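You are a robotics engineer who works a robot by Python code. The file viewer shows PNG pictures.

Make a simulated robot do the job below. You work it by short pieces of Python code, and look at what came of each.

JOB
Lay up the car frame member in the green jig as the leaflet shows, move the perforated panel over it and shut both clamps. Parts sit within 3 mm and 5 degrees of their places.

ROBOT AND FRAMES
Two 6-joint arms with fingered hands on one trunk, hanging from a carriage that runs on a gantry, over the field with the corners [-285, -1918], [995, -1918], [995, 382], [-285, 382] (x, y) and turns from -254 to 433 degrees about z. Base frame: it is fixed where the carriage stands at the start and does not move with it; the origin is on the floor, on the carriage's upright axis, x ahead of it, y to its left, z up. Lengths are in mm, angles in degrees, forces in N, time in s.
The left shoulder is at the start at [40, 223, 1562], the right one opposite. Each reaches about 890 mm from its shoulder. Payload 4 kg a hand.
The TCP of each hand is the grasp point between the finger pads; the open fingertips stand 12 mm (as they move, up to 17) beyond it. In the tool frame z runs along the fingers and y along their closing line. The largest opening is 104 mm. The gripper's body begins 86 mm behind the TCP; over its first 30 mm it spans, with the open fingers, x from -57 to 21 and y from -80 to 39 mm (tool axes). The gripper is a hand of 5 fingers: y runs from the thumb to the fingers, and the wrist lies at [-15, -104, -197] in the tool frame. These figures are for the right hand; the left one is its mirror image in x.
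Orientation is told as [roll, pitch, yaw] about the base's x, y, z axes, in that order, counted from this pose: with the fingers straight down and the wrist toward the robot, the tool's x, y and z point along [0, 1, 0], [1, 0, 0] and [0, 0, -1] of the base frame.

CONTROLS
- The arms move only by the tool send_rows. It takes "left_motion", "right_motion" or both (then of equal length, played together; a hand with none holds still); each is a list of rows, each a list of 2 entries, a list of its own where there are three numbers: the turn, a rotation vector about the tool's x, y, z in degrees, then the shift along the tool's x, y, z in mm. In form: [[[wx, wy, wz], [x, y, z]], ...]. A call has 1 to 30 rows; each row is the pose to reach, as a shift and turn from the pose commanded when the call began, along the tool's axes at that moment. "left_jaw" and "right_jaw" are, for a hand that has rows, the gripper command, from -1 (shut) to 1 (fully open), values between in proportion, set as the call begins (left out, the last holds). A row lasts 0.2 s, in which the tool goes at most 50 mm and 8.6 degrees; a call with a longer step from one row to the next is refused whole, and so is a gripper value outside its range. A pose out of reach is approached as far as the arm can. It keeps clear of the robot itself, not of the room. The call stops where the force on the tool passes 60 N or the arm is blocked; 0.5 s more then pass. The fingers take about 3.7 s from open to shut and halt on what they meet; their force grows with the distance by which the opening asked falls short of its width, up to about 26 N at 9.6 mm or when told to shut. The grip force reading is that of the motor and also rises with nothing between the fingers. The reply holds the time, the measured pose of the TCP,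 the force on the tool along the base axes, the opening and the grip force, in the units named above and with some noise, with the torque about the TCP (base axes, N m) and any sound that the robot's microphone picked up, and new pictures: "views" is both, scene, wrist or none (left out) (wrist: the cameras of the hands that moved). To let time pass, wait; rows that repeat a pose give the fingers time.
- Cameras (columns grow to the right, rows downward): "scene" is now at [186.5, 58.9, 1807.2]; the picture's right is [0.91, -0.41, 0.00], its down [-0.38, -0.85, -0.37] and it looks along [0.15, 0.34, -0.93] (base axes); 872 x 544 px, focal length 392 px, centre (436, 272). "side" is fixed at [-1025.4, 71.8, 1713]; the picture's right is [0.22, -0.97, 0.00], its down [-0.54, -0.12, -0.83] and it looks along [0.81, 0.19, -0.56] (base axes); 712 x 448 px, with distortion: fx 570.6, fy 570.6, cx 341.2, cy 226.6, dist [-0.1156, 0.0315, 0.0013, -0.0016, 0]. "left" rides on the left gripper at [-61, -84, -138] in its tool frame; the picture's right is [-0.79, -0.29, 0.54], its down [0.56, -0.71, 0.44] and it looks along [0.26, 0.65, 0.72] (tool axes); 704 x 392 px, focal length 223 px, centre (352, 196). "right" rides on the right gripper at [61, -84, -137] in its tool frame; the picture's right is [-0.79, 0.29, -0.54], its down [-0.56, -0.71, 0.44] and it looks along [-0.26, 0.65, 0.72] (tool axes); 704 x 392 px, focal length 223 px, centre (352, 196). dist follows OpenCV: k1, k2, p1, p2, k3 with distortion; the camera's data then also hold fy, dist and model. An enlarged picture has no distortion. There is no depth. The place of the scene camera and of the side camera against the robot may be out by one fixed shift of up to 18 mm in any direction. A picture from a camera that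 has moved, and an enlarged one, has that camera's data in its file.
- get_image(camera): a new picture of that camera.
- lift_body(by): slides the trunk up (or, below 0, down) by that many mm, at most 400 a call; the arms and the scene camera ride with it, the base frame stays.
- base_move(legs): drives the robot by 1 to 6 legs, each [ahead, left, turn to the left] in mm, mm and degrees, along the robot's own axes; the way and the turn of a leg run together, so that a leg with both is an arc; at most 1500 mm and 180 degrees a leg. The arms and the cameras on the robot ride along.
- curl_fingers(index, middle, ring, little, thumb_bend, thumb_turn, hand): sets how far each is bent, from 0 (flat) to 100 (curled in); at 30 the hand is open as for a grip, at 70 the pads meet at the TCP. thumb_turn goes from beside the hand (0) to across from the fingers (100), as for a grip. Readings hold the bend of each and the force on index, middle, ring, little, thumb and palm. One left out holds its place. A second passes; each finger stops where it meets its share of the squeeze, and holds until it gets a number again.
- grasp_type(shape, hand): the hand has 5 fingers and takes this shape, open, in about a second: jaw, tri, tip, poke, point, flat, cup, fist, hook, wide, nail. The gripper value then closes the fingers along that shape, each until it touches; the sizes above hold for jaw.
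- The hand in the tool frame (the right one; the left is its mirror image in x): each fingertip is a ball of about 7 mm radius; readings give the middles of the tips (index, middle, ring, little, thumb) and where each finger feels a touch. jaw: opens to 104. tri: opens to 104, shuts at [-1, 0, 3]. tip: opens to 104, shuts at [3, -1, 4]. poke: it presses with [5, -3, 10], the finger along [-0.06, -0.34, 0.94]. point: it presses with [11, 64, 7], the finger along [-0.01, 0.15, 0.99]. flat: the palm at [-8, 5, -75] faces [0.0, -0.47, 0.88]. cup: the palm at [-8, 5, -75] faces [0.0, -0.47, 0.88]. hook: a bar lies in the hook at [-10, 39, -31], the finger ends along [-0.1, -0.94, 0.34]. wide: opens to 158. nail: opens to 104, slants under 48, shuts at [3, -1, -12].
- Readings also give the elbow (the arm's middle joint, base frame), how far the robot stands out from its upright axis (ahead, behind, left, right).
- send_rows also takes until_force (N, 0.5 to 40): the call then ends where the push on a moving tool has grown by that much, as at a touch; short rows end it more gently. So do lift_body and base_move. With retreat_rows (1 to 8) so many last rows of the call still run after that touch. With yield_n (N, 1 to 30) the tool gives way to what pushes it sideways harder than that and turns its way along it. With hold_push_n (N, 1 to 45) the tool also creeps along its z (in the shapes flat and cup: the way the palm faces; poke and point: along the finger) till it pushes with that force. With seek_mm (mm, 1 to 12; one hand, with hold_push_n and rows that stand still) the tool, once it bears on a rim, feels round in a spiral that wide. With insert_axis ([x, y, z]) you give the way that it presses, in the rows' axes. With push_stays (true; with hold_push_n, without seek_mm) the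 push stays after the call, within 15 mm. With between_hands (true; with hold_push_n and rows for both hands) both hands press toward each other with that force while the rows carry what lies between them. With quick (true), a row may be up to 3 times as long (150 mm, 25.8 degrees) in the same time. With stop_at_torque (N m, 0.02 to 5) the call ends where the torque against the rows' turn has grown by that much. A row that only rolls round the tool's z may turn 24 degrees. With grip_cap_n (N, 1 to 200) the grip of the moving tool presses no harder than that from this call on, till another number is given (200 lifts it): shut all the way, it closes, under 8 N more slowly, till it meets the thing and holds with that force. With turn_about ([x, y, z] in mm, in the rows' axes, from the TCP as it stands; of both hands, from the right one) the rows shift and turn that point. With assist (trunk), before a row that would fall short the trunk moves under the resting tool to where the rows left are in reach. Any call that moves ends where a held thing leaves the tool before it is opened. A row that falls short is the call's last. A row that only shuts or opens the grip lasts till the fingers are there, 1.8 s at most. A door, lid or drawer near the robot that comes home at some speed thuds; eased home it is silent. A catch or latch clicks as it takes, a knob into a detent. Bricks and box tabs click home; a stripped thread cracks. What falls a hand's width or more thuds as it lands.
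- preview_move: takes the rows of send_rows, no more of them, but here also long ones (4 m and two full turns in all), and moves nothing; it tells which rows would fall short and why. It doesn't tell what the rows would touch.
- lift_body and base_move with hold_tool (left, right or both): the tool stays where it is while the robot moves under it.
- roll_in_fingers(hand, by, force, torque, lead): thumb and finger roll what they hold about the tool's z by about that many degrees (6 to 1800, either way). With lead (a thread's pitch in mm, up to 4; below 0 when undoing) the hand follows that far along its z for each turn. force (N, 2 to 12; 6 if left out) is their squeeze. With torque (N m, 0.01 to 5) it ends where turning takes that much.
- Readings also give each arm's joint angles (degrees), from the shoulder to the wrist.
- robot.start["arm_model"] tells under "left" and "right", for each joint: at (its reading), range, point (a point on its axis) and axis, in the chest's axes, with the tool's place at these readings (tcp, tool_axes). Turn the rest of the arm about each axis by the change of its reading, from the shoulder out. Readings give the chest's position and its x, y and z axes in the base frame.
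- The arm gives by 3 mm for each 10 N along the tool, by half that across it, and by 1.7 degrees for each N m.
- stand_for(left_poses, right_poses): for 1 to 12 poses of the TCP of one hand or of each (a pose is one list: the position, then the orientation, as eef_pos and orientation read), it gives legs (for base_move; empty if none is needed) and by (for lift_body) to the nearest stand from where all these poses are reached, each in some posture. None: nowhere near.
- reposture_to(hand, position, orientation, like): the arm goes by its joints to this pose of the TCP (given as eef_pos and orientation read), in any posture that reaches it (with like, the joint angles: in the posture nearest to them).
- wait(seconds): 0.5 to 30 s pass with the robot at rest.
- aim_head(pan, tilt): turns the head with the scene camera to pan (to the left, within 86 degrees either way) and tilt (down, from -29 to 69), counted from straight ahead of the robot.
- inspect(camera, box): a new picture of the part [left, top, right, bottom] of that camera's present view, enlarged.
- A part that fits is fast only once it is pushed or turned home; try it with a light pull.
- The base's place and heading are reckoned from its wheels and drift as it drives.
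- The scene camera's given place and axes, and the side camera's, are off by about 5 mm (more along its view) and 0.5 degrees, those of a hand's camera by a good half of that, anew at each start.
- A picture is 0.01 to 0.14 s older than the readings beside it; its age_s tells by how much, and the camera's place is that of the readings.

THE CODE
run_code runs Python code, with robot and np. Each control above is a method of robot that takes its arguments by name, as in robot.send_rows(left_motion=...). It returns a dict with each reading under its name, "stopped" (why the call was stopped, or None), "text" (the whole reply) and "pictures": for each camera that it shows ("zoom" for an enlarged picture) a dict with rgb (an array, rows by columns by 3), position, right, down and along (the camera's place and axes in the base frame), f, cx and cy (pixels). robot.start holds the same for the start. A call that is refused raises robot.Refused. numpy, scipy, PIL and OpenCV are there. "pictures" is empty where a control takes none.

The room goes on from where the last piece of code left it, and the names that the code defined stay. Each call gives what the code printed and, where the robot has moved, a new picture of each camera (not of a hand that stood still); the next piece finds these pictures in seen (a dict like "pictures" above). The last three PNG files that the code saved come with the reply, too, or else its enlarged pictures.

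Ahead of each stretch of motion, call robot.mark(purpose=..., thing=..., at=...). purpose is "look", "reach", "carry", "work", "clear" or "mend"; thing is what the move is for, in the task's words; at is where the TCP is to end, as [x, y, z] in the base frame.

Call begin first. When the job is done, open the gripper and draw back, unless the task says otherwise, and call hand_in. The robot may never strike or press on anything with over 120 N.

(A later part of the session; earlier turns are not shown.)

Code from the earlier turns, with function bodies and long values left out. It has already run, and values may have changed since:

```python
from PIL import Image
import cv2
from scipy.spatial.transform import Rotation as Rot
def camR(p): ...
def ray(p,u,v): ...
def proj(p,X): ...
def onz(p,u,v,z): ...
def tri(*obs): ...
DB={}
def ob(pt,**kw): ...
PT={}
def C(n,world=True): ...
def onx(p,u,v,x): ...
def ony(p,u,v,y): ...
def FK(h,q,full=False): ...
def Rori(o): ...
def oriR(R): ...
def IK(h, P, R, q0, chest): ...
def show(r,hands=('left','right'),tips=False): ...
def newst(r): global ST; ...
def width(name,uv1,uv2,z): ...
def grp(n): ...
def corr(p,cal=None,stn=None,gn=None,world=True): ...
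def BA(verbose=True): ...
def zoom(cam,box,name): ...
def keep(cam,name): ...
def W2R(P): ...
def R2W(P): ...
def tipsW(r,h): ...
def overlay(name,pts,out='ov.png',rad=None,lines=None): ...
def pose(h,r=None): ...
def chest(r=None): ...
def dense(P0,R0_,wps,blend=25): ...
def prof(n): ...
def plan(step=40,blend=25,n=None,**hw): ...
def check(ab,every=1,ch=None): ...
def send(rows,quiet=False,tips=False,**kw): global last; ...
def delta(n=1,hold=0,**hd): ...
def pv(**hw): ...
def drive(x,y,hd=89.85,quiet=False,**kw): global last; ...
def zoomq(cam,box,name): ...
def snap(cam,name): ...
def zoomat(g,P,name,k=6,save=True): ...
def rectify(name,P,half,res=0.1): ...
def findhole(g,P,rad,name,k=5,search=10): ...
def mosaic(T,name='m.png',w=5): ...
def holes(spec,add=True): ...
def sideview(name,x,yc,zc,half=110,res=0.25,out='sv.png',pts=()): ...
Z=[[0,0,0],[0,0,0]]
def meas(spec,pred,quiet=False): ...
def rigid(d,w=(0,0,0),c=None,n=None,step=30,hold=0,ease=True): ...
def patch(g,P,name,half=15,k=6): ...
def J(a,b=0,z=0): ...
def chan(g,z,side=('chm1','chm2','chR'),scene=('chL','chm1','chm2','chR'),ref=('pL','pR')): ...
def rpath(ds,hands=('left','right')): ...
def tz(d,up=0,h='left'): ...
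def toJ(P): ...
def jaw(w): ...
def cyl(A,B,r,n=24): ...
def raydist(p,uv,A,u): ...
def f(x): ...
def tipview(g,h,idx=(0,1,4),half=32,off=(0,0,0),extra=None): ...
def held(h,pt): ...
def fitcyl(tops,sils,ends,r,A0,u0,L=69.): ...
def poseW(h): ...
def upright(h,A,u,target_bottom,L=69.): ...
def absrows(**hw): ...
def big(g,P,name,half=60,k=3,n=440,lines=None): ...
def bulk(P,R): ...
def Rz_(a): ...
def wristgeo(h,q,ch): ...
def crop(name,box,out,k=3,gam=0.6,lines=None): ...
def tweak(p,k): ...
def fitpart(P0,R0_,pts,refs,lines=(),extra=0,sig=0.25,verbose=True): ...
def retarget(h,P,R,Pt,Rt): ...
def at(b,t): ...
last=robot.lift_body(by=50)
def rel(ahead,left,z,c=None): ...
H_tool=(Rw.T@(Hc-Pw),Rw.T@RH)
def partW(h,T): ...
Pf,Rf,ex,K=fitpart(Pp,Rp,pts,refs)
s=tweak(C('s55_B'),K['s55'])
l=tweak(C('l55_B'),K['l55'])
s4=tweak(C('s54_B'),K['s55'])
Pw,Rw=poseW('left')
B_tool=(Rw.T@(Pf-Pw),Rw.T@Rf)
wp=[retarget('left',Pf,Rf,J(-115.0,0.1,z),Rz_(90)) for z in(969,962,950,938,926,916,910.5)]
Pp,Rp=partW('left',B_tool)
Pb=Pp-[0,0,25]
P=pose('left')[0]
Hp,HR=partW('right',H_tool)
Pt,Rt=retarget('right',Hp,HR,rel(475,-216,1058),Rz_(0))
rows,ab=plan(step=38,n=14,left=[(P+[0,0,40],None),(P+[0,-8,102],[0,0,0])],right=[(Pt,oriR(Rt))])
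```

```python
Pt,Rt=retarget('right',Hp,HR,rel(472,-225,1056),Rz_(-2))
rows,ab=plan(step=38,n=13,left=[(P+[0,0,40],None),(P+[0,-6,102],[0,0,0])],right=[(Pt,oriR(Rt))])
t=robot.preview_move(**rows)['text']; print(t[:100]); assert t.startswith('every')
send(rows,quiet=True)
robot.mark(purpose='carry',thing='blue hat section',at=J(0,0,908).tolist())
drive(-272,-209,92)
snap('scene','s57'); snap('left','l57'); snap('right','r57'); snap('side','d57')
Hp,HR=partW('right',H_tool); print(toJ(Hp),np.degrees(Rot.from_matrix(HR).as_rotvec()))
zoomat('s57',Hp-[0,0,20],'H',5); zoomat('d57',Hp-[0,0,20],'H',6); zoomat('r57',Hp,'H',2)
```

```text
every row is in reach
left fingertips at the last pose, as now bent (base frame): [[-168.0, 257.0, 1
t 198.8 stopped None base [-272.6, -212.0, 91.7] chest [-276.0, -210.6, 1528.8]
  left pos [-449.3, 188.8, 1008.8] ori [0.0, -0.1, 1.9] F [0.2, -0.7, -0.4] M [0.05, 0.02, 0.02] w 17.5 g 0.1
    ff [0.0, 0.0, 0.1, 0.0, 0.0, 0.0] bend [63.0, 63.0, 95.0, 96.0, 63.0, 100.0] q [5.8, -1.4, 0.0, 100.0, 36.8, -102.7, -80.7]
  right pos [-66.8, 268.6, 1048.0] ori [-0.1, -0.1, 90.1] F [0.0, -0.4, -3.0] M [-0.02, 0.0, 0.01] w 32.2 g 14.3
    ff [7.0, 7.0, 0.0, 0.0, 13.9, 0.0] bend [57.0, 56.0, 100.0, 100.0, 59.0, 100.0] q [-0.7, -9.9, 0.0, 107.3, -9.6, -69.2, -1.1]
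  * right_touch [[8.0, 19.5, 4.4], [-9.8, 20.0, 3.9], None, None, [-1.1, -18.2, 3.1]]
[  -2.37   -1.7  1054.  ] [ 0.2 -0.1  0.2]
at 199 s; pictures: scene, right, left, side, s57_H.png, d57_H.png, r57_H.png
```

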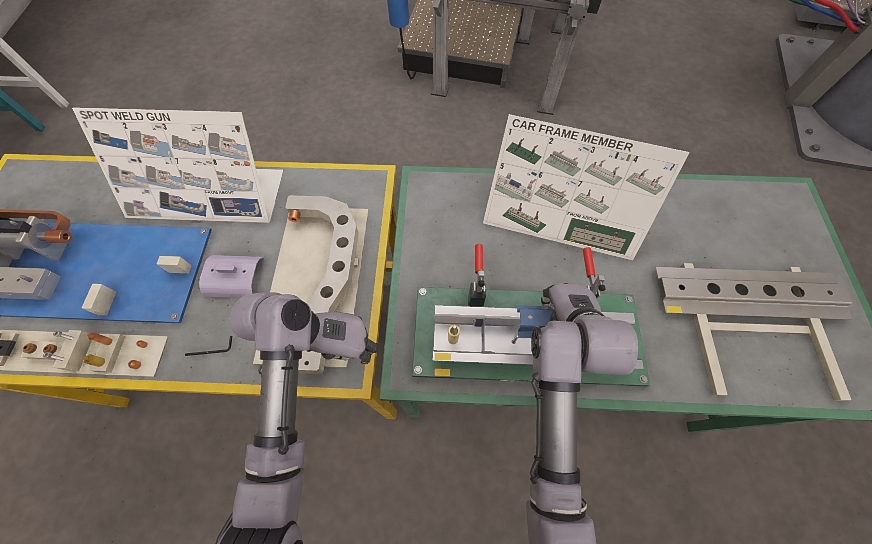

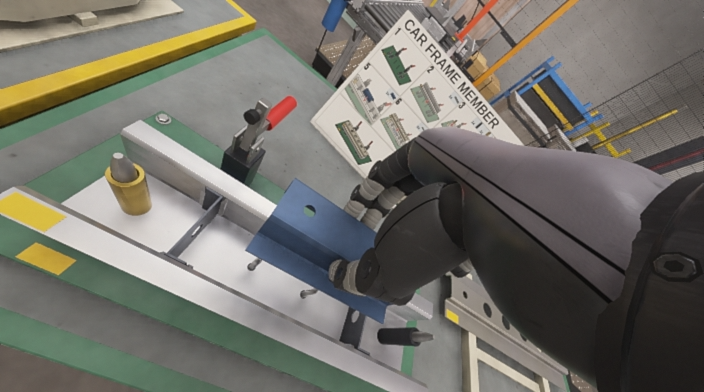

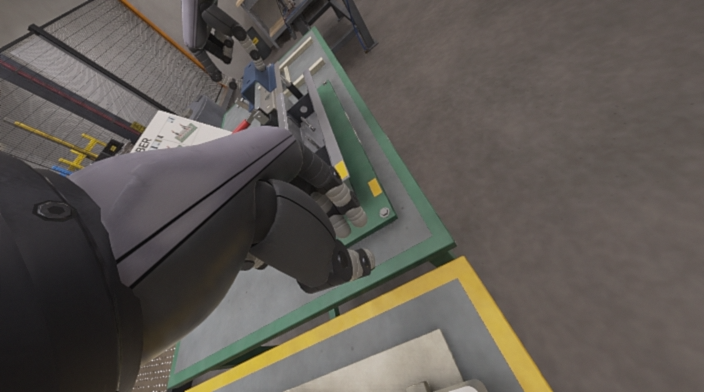

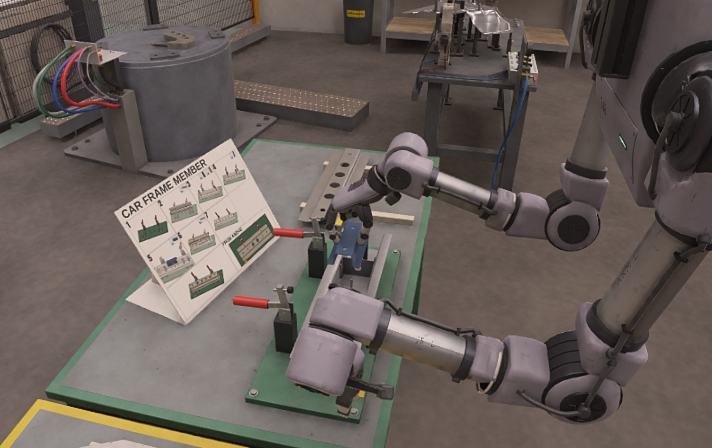

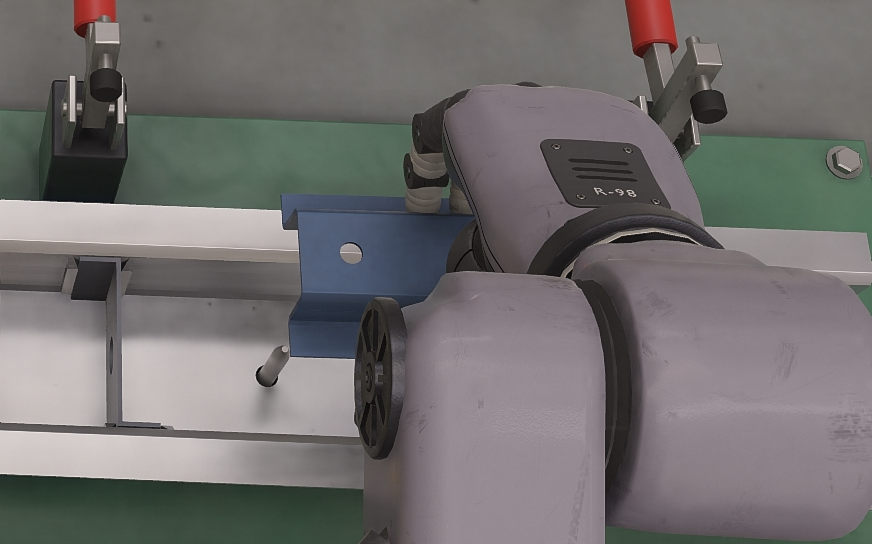

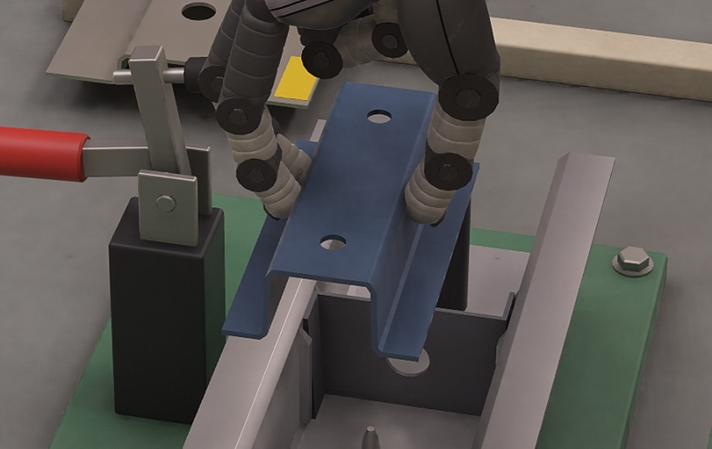

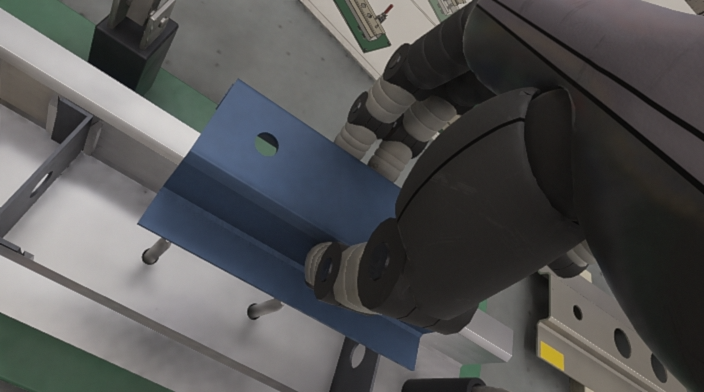

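```python
hL,hR=(-40,0,0),(40,0,0); fz=lambda x,y:(lambda e:(x,y*(34+e[1]),-27.7+e[0]))
pts=[('d57_H',(333,242),hL),('d57_H',(379,116.5),hR),('d57_H',(222.5,329.5),fz(-60,1)),('d57_H',(419.5,355),fz(-60,-1)),('d57_H',(478.5,163.5),fz(60,-1)),
('s57_H',(351,252.7),hL),('s57_H',(282,194),fz(-60,1)),('s57_H',(290.5,355.5),fz(-60,-1)),
('r57_H',(267,144.5),hL),('r57_H',(139,222.5),fz(-60,-1)),('r57_H',(414,370),fz(60,-1))]
refs=[('s57_H',(285,349.5),PT['pinm1']),('d57_H',(370.5,428.5),PT['pinm2']),('r57_H',(150,257),J(-40,0,863)),('r57_H',(254,311),J(40,0,863))]
Pf,Rf,ex,K=fitpart(Hp,HR,pts,refs,extra=2)
print('rot err',np.degrees(Rot.from_matrix(Rf).as_rotvec()))
Pw,Rw=poseW('right'); print(Rw.T@(Pf-Pw),H_tool[0])
```

```text
res [0.07, 0.13, 0.1, 0.31, 0.37, 0.21, 0.34, 0.31, 0.05, 0.14, 0.18, 0.24, 0.39, 0.24, 0.35]
J [  -0.3    -1.58 1052.28] ex [-0.04 -0.1 ] sd [0.31 0.18 0.34 0.27 0.16 0.12] {'d57': array([-0.  ,  0.  , -0.  , -0.01, -0.03, -0.02]), 'r57': array([-0.05,  0.06,  0.02, -1.78,  0.75, -1.03]), 's57': array([-0.01, -0.01,  0.  , -0.32, -0.56, -0.04])}
rot err [0.1  0.8  0.72]
[-2.68  1.13 -4.27] [-0.61  1.01 -6.  ]
at 199 s; pictures: none, as the robot has not moved
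```

```python
H_tool=(Rw.T@(Pf-Pw),Rw.T@Rf)
Pt,Rt=retarget('right',Pf,Rf,J(0,0,921),Rz_(0)); print(Pt,oriR(Rt))
rows,ab=plan(step=32,right=[(Pt+[0,0,60],oriR(Rt)),(Pt,oriR(Rt))])
t=robot.preview_move(**rows)['text']; print(t[:100]); assert t.startswith('every')
send(rows,tips=True)
snap('scene','s58'); snap('left','l58'); snap('right','r58'); snap('side','d58')
Hp,HR=partW('right',H_tool); print(toJ(Hp),np.degrees(Rot.from_matrix(HR).as_rotvec()))
zoomat('s58',Hp-[80,0,10],'H',6); zoomat('d58',Hp+[50,0,0],'H',6); zoomat('r58',Hp,'H',2)
```

```text
[-66.45 270.2  916.69] [-0.9  -0.   89.38]
every row is in reach
right fingertips at the last pose, as now bent (base frame): [[-74.0, 296.0, 9
t 200.4 stopped None base [-273.1, -212.2, 91.7] chest [-276.3, -210.7, 1528.8]
  right pos [-66.2, 272.1, 916.1] ori [-0.5, -0.1, 89.5] F [0.2, 0.4, -1.8] M [0.0, -0.01, -0.01] w 32.2 g 14.1
    ff [7.3, 6.5, 0.0, 0.0, 13.8, 0.0] bend [57.0, 57.0, 100.0, 100.0, 59.0, 100.0] q [-0.4, -6.8, 0.0, 81.6, -10.5, -44.3, 5.0]
    tips [[7.6, 24.0, 4.1], [-10.1, 24.9, 3.1], [-27.0, -4.3, -65.9], [-43.4, -6.6, -69.6], [0.1, -23.4, 3.2]]
  * right_touch [[8.1, 20.4, 3.1], [-9.6, 20.3, 3.7], None, None, [0.1, -18.4, 2.8]]
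  * right joints allow a turn about the tool's z of [20.0, -130.0]
[  0.28   1.9  920.4 ] [0.1  0.4  0.12]
at 200 s; pictures: scene, right, side, s58_H.png, d58_H.png, r58_H.png
```

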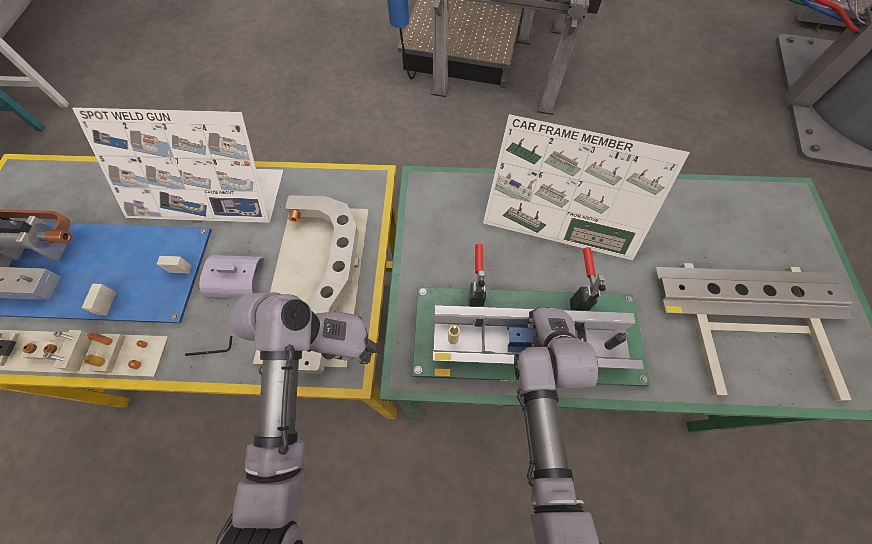

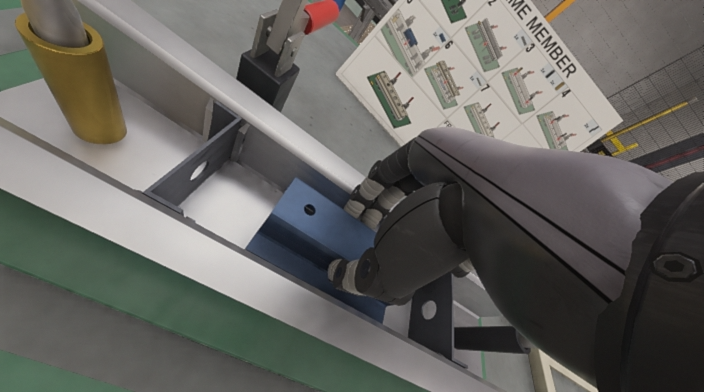

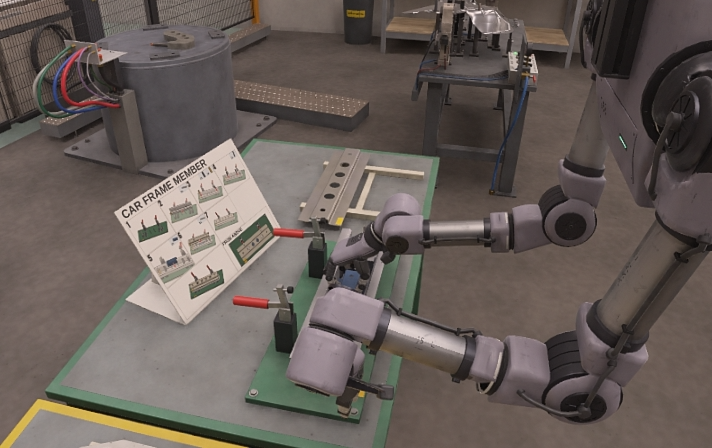

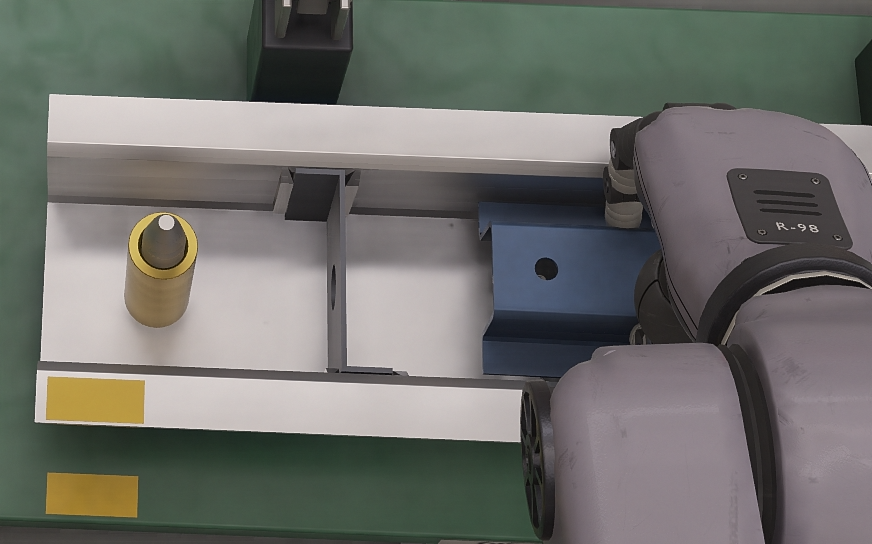

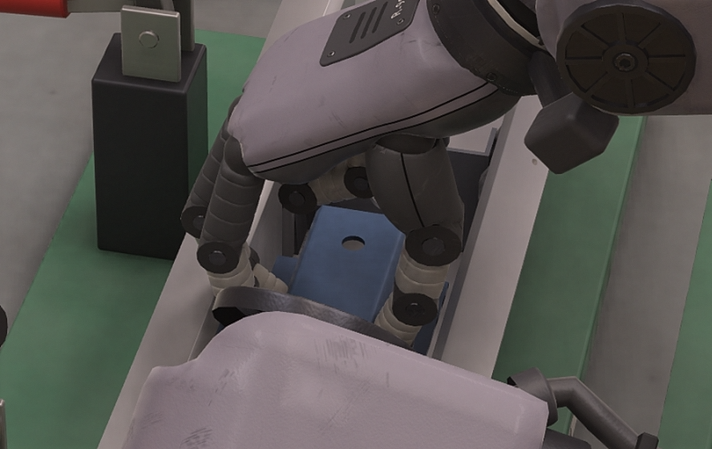

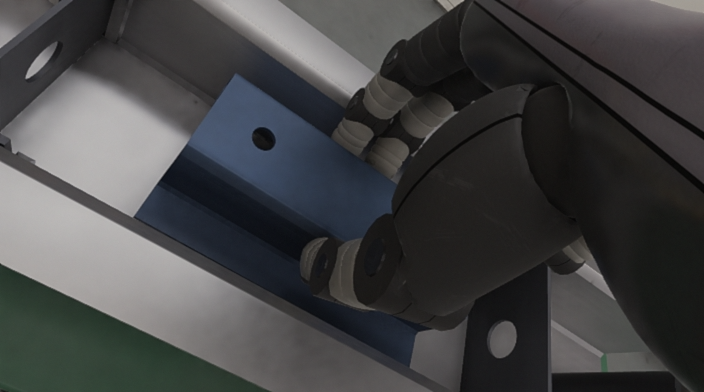

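```python
s=C('s58_H'); d=C('d58_H')
print('pinL',toJ(onz(s,166.7,222.3,962.9)))
for z in(919.5,920.4,921.5): print(z,'hL',toJ(onz(s,546.3,268.7,z)),'hR',toJ(onz(d,353.3,242.5,z)), 'flange BL',toJ(onz(s,479.5,203,z-27.7)))
zoom('scene',[510,325,530,338],'s58_hole'); zoom('side',[343,268,363,281],'d58_hole')
zoomat('r58',J(-40,0,920),'hole',6)
```

```text
pinL [-184.32    1.04  962.9 ]
919.5 hL [-39.54   2.14 919.5 ] hR [ 39.79   0.45 919.5 ] flange BL [-59.02  36.02 891.8 ]
920.4 hL [-39.72   1.87 920.4 ] hR [ 38.68   0.22 920.4 ] flange BL [-59.17  35.72 892.7 ]
921.5 hL [-39.94   1.54 921.5 ] hR [ 37.32  -0.06 921.5 ] flange BL [-59.36  35.36 893.8 ]
at 200 s; pictures: s58_hole.png, d58_hole.png, r58_hole.png
```

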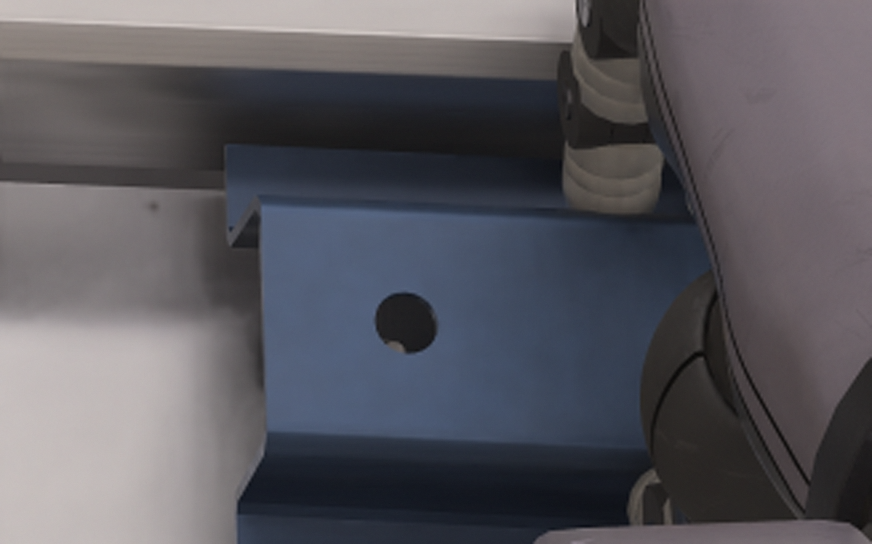

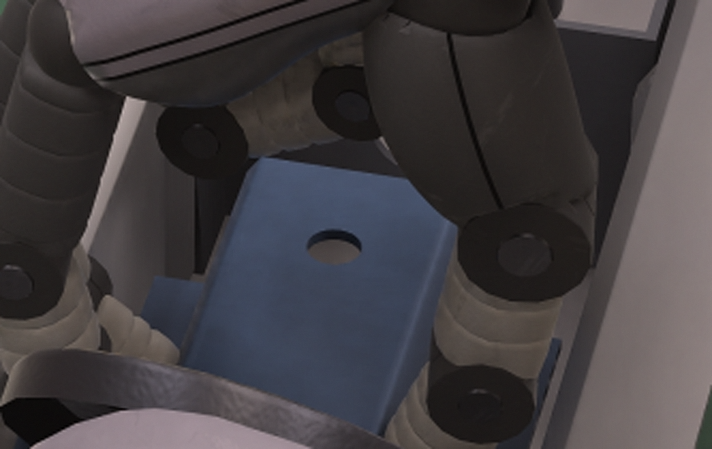

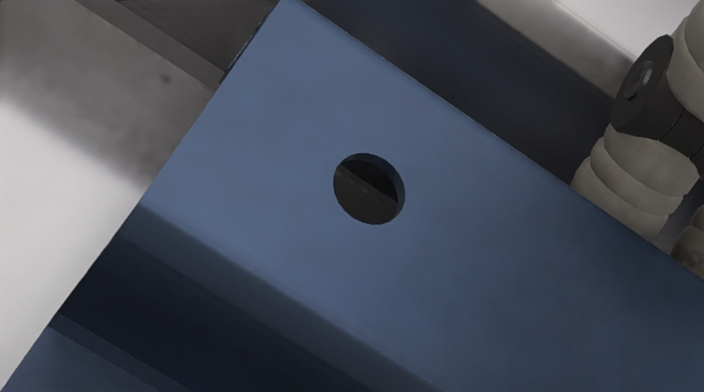

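```python
send(rpath([[0.2,-0.5,-z] for z in(3,6,8,10,12,14,16,19,22,25,28)],['right']),tips=True,until_force=2.5)
snap('scene','s59'); snap('right','r59'); snap('side','d59')
Hp,HR=partW('right',H_tool); print(toJ(Hp),np.degrees(Rot.from_matrix(HR).as_rotvec()))
zoomat('s59',Hp-[80,0,10],'H',6,save=False); zoom('scene',[510,325,530,338],'s59_hole'); zoomat('d59',Hp+[50,0,0],'H',6); zoomat('r59',Hp,'H',2)
```

```text
t 201.3 stopped stopped in row 2 (right hand): the force on the tool changed by as much as was asked; the commanded pose now lies on the row's line, as far along as the tool got base [-273.1, -212.2, 91.7] chest [-276.4, -210.8, 1528.8]
  right pos [-65.5, 271.3, 915.7] ori [-0.5, -0.2, 89.5] F [-0.6, -1.3, -1.7] M [0.02, -0.02, 0.01] w 32.2 g 14.2
    ff [7.0, 7.4, 0.0, 0.0, 13.9, 0.0] bend [57.0, 57.0, 100.0, 100.0, 59.0, 100.0] q [-0.4, -6.7, 0.0, 81.4, -10.4, -44.0, 5.0]
    tips [[7.6, 24.0, 4.1], [-9.7, 23.7, 3.7], [-27.0, -4.3, -65.9], [-43.4, -6.6, -69.6], [0.2, -24.1, 1.8]]
  * right_touch [[7.9, 19.8, 4.0], [-10.0, 20.6, 3.9], None, None, [0.1, -18.0, 3.4]]
  * right joints allow a turn about the tool's z of [20.0, -130.0]
  * stopped in row 2 (right hand) the force on the tool changed by as much as was asked; the commanded pose now lies on the row's line, as far along as the tool got
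[  0.98   1.09 920.  ] [0.2  0.4  0.12]
at 201 s; pictures: scene, side, s59_hole.png, d59_H.png, r59_H.png
```

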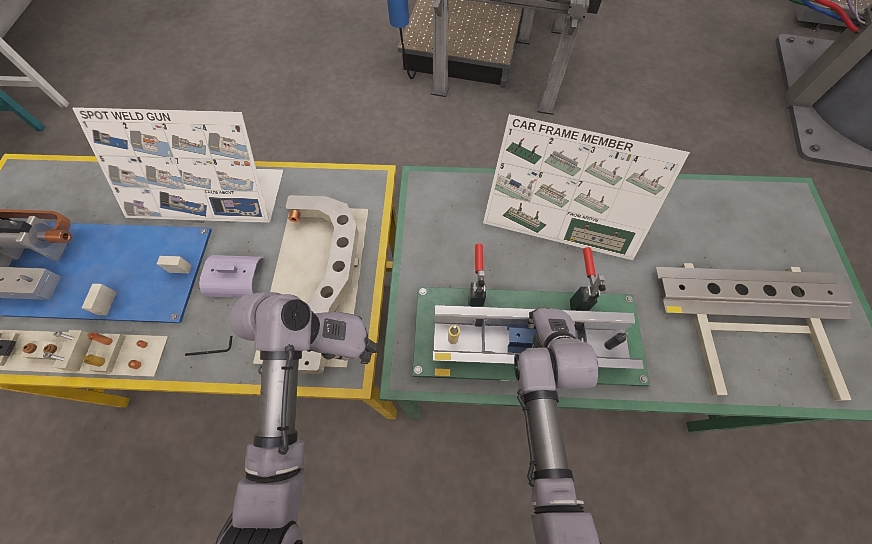

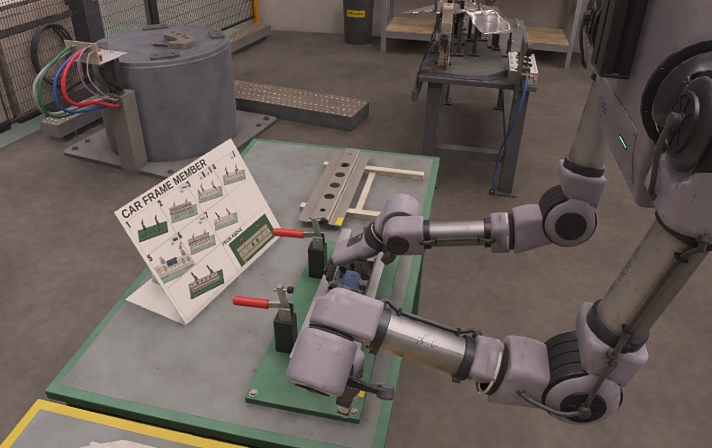

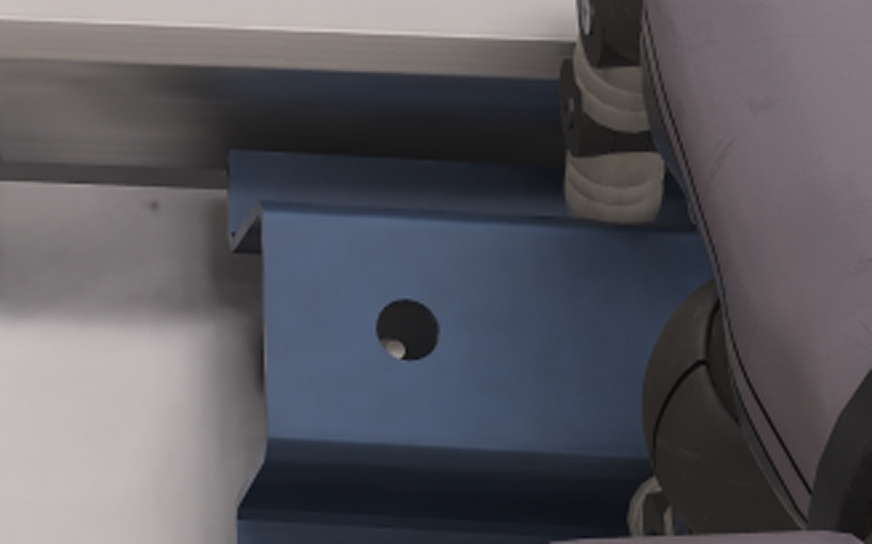

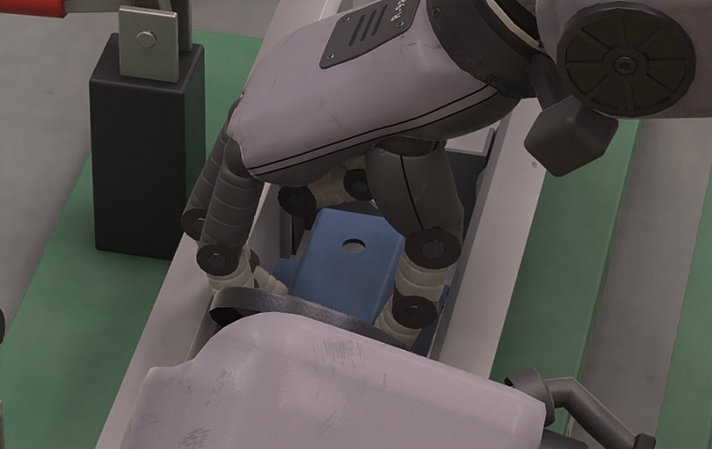

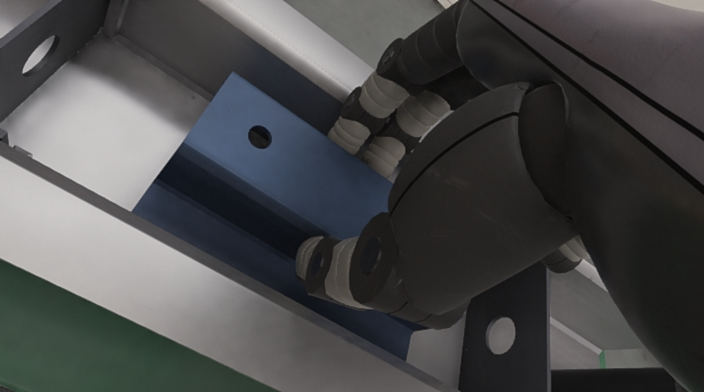

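```python
send(rpath([[0,0.3,1.8]],['right']))
snap('scene','s60'); snap('side','d60')
Hp,HR=partW('right',H_tool); print(toJ(Hp))
zoom('scene',[510,325,530,338],'s60_hole'); zoom('side',[343,268,363,281],'d60_hole')
```

```text
t 202.0 stopped None base [-273.1, -212.2, 91.7] chest [-276.3, -210.8, 1528.8]
  right pos [-65.2, 272.5, 917.1] ori [-0.5, -0.2, 89.5] F [-0.8, -0.2, -3.4] M [0.01, 0.01, 0.02] w 32.2 g 13.5
    ff [7.0, 6.8, 0.0, 0.1, 13.9, 0.1] bend [57.0, 57.0, 100.0, 100.0, 59.0, 100.0] q [-0.3, -6.7, 0.0, 81.6, -10.3, -44.3, 4.9]
  * right_touch [[8.0, 20.7, 4.2], [-9.9, 20.6, 3.6], None, None, [-0.4, -18.4, 3.0]]
  * right joints allow a turn about the tool's z of [20.0, -130.0]
[  1.28   2.29 921.4 ]
at 202 s; pictures: scene, side, s60_hole.png, d60_hole.png
```

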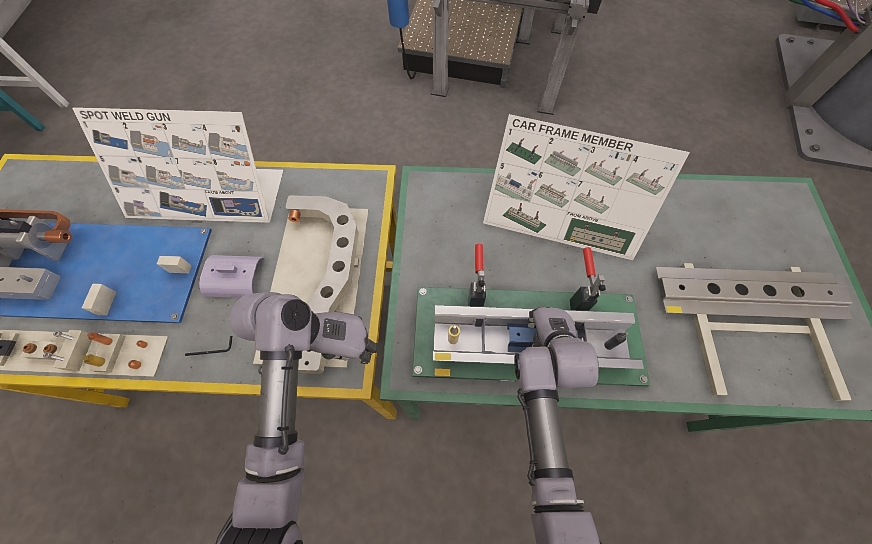

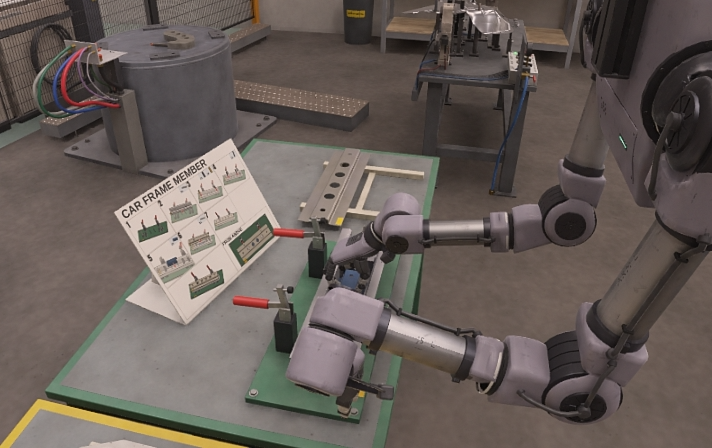

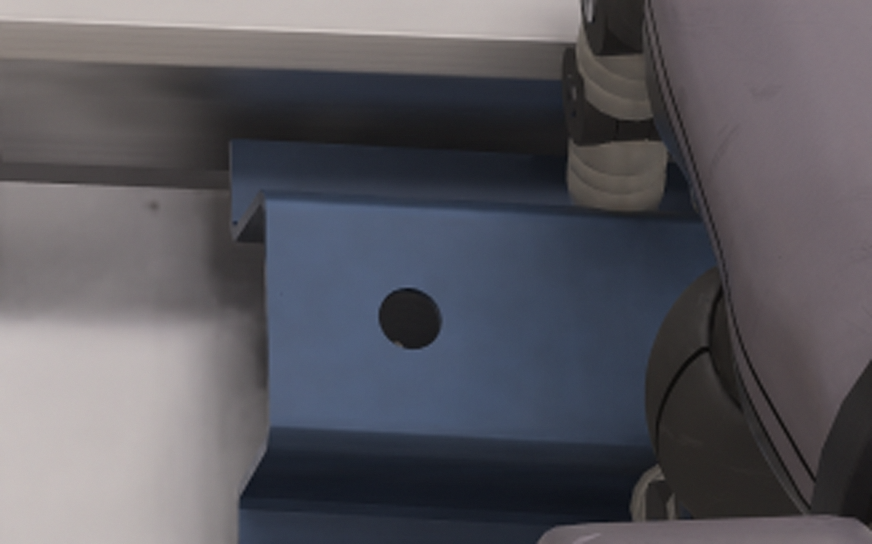

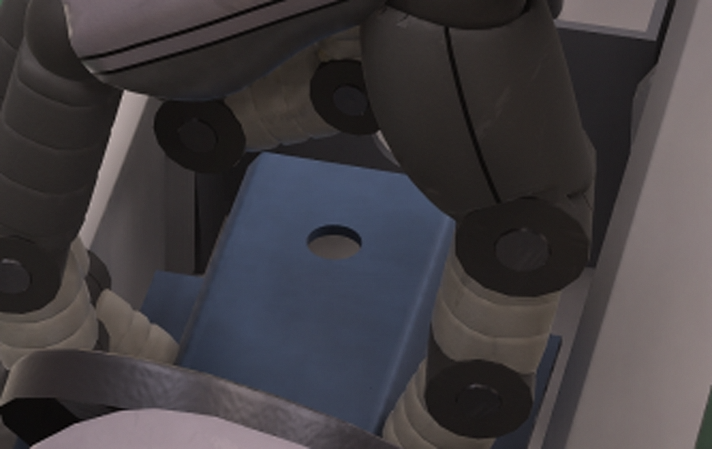

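```python
send({'right_motion':[Z,Z]},tips=True,right_jaw=jaw(37.5))
snap('scene','s61'); snap('side','d61'); snap('right','r61')
zoomat('s61',J(-70,0,893),'H',6); zoomat('d61',J(40,0,893),'H',6); zoomat('r61',J(0,0,893),'H',2)
```

```text
t 203.2 stopped None base [-273.1, -212.2, 91.7] chest [-276.3, -210.7, 1528.8]
  right pos [-65.2, 272.5, 917.4] ori [-0.5, -0.2, 89.5] F [0.1, 0.9, 0.5] M [0.02, -0.01, 0.01] w 37.7 g 0.0
    ff [0.0, 0.3, 0.0, 0.1, 0.0, 0.0] bend [56.0, 55.0, 96.0, 98.0, 56.0, 100.0] q [-0.4, -6.7, 0.0, 81.7, -10.4, -44.3, 4.9]
    tips [[7.7, 26.2, 4.1], [-9.5, 26.5, 4.3], [-25.9, -6.9, -56.9], [-41.8, -10.4, -63.8], [-0.4, -27.3, 2.9]]
  * left_mean force [-0.28, 0.06, -0.07]
  * right_mean force [-0.05, -0.19, -0.8]
  * right_touch [None, [-9.6, 44.1, -0.3], None, None, None]
  * right joints allow a turn about the tool's z of [20.0, -130.0]
at 203 s; pictures: scene, right, side, s61_H.png, d61_H.png, r61_H.png
```

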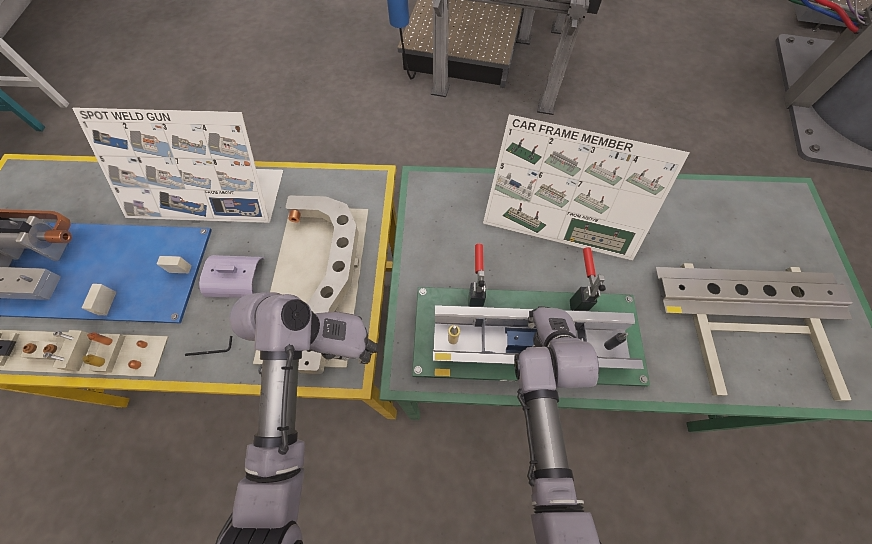

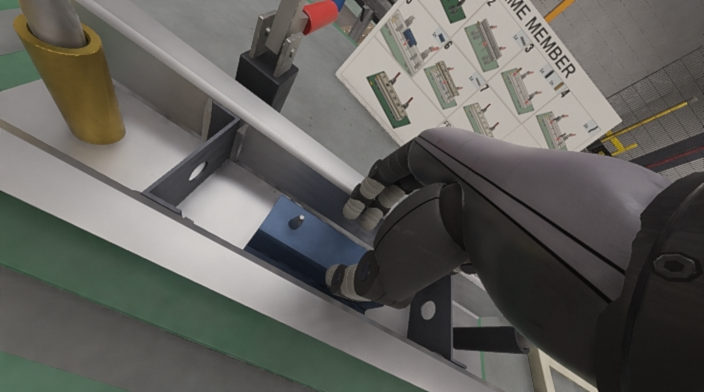

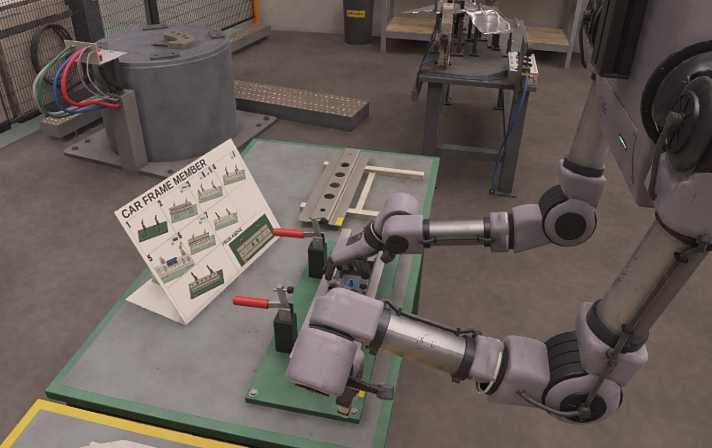

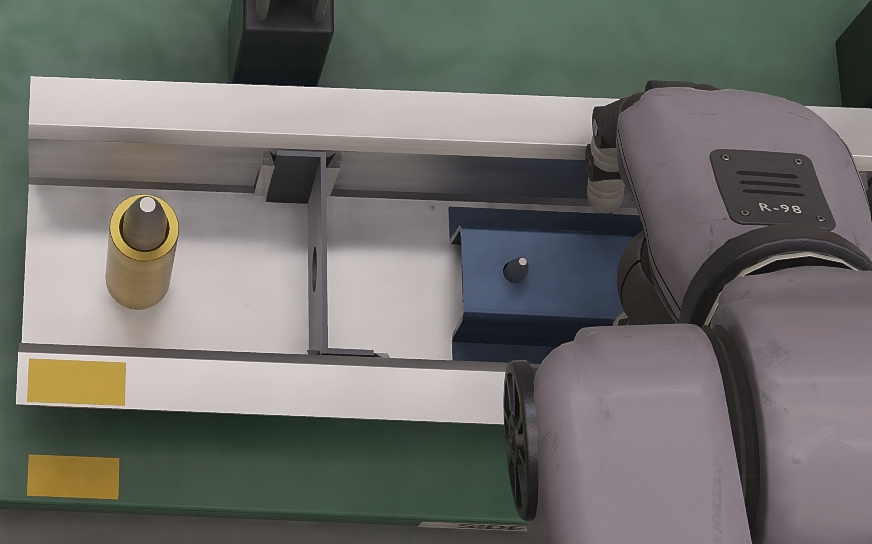

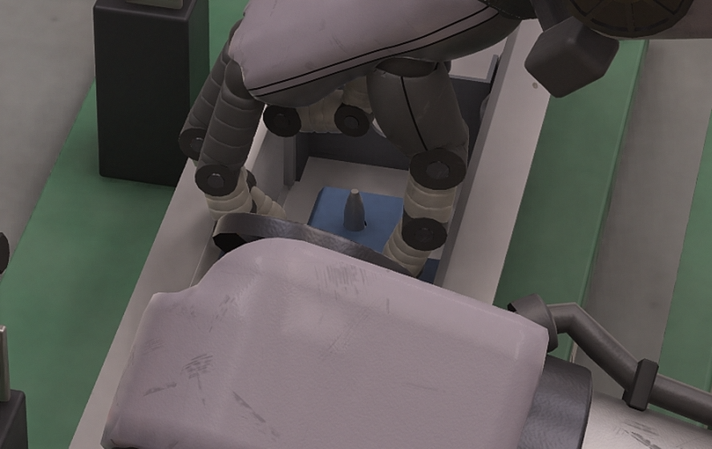

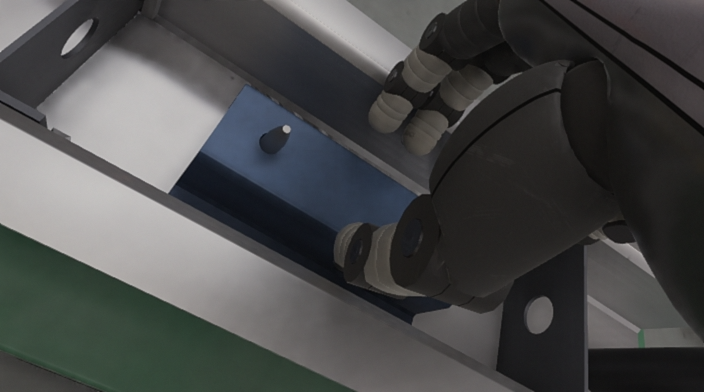

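```python
print(toJ(onx(C('d61_H'),354.5,225,J(40,0,0)[0])), toJ(tri((C('s61_H'),516,271),(C('r61_H'),271.5,142))[0]), toJ(tri((C('s61_H'),522.5,261.5),(C('r61_H'),286,129.5))[0]))
print([k for k in DB if k[0] in 'slr' and k[1:].split('_')[0].isdigit() and int(k[1:].split('_')[0])<=13])
Image.fromarray(np.vstack([np.hstack([DB['d7']['rgb'],DB['d7_lh']['rgb']]),np.hstack([DB['d10']['rgb'],DB['d12']['rgb']])])).save('old1.png')
Image.fromarray(np.hstack([DB['d0_ends']['rgb'],DB['d57_H']['rgb']])).save('old2.png')
zoom('side',[296,200,356,238],'d61_pend')
```

```text
[ 40.     0.21 892.16] [-39.43   1.43 893.75] [-39.28   1.32 907.57]
['s0_small', 's0_Lends', 's0_Rends', 'l0_chanL', 'r0_chanR', 's0_jig', 's0', 'l0', 'r0', 's1', 'l1', 'r1', 's1_lf34', 's1_lf56', 's1_lf7', 's1_jigL', 's1_jigR', 's1_small', 'r1_small', 'l1_jig', 's2', 'l2', 'r2', 's2_chm1', 's2_chm2', 's2_pL', 's2_pR', 'l2_chL', 'l2_chm1', 'l2_chm2', 'l2_pL', 'l2_pR', 'r2_chm1', 'r2_chm2', 'r2_chR', 'r2_pL', 'r2_pR', 's2_bulk', 'l2_bulk', 's3', 'l3', 'r3', 's3_chm1', 's3_chm2', 's3_pL', 's3_pR', 'l3_chL', 'l3_chm1', 'l3_chm2', 'r3_chm1', 'r3_chm2', 'r3_chR', 'r3_pR', 's5', 'l5', 'r5', 's5_chm1', 's5_chm2', 'l5_chL', 'l5_chm1', 'l5_chm2', 'r5_chm1', 'r5_chm2', 'r5_chR', 's6', 'l6', 'r6', 's6_chL', 's6_chm1', 's6_chm2', 's6_chR', 's6_pL', 's6_pR', 'l6_chL', 'l6_chm1', 'l6_chm2', 'r6_chm1', 'r6_chm2', 'r6_chR', 's7', 's7_lh', 's7_rh', 's8', 's8_lh', 's8_rh', 's9', 's9_lh', 's9_rh', 's10', 'l10', 'r10', 's10_boltFL', 's10_boltFR', 's10_gold', 's10_black', 's10_chL', 's10_chm1', 's10_chm2', 's10_chR', 's10_pL', 's10_pR', 's10_leaf', 's11', 's11_chL', 's11_chm1', 's11_chm2', 's11_chR', 's11_pL', 's11_pR', 's12', 's12_chL', 's12_chm1', 's12_chm2', 's12_chR', 's12_all', 's13', 's13_chL', 's13_chm1', 's13_chm2', 's13_chR',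 's13_pL', 's13_L', 's13_R', 'l13', 'r13', 'l13_pins', 'r13_pins']
Traceback (most recent call last):
  File "code121", line 3, in <module>
    Image.fromarray(np.vstack([np.hstack([DB['d7']['rgb'],DB['d7_lh']['rgb']]),np.hstack([DB['d10']['rgb'],DB['d12']['rgb']])])).save('old1.png')
                               ~~~~~~~~~^^^^^^^^^^^^^^^^^^^^^^^^^^^^^^^^^^^^^^
ValueError: all the input array dimensions except for the concatenation axis must match exactly, but along dimension 0, the array at index 0 has size 448 and the array at index 1 has size 449
at 203 s; pictures: none, as the robot has not moved
```

```python
rs=lambda n:cv2.resize(DB[n]['rgb'],(712,448))
mosaic([rs(n) for n in('d7','d7_lh','d10','s12')],'old1.png',2)
mosaic([rs(n) for n in('s9_lh','s9_rh','s10','l10')],'old2.png',2)
zoom('side',[296,200,356,238],'d61_pend')
```

```text
at 203 s; pictures: old1.png, old2.png, d61_pend.png
```

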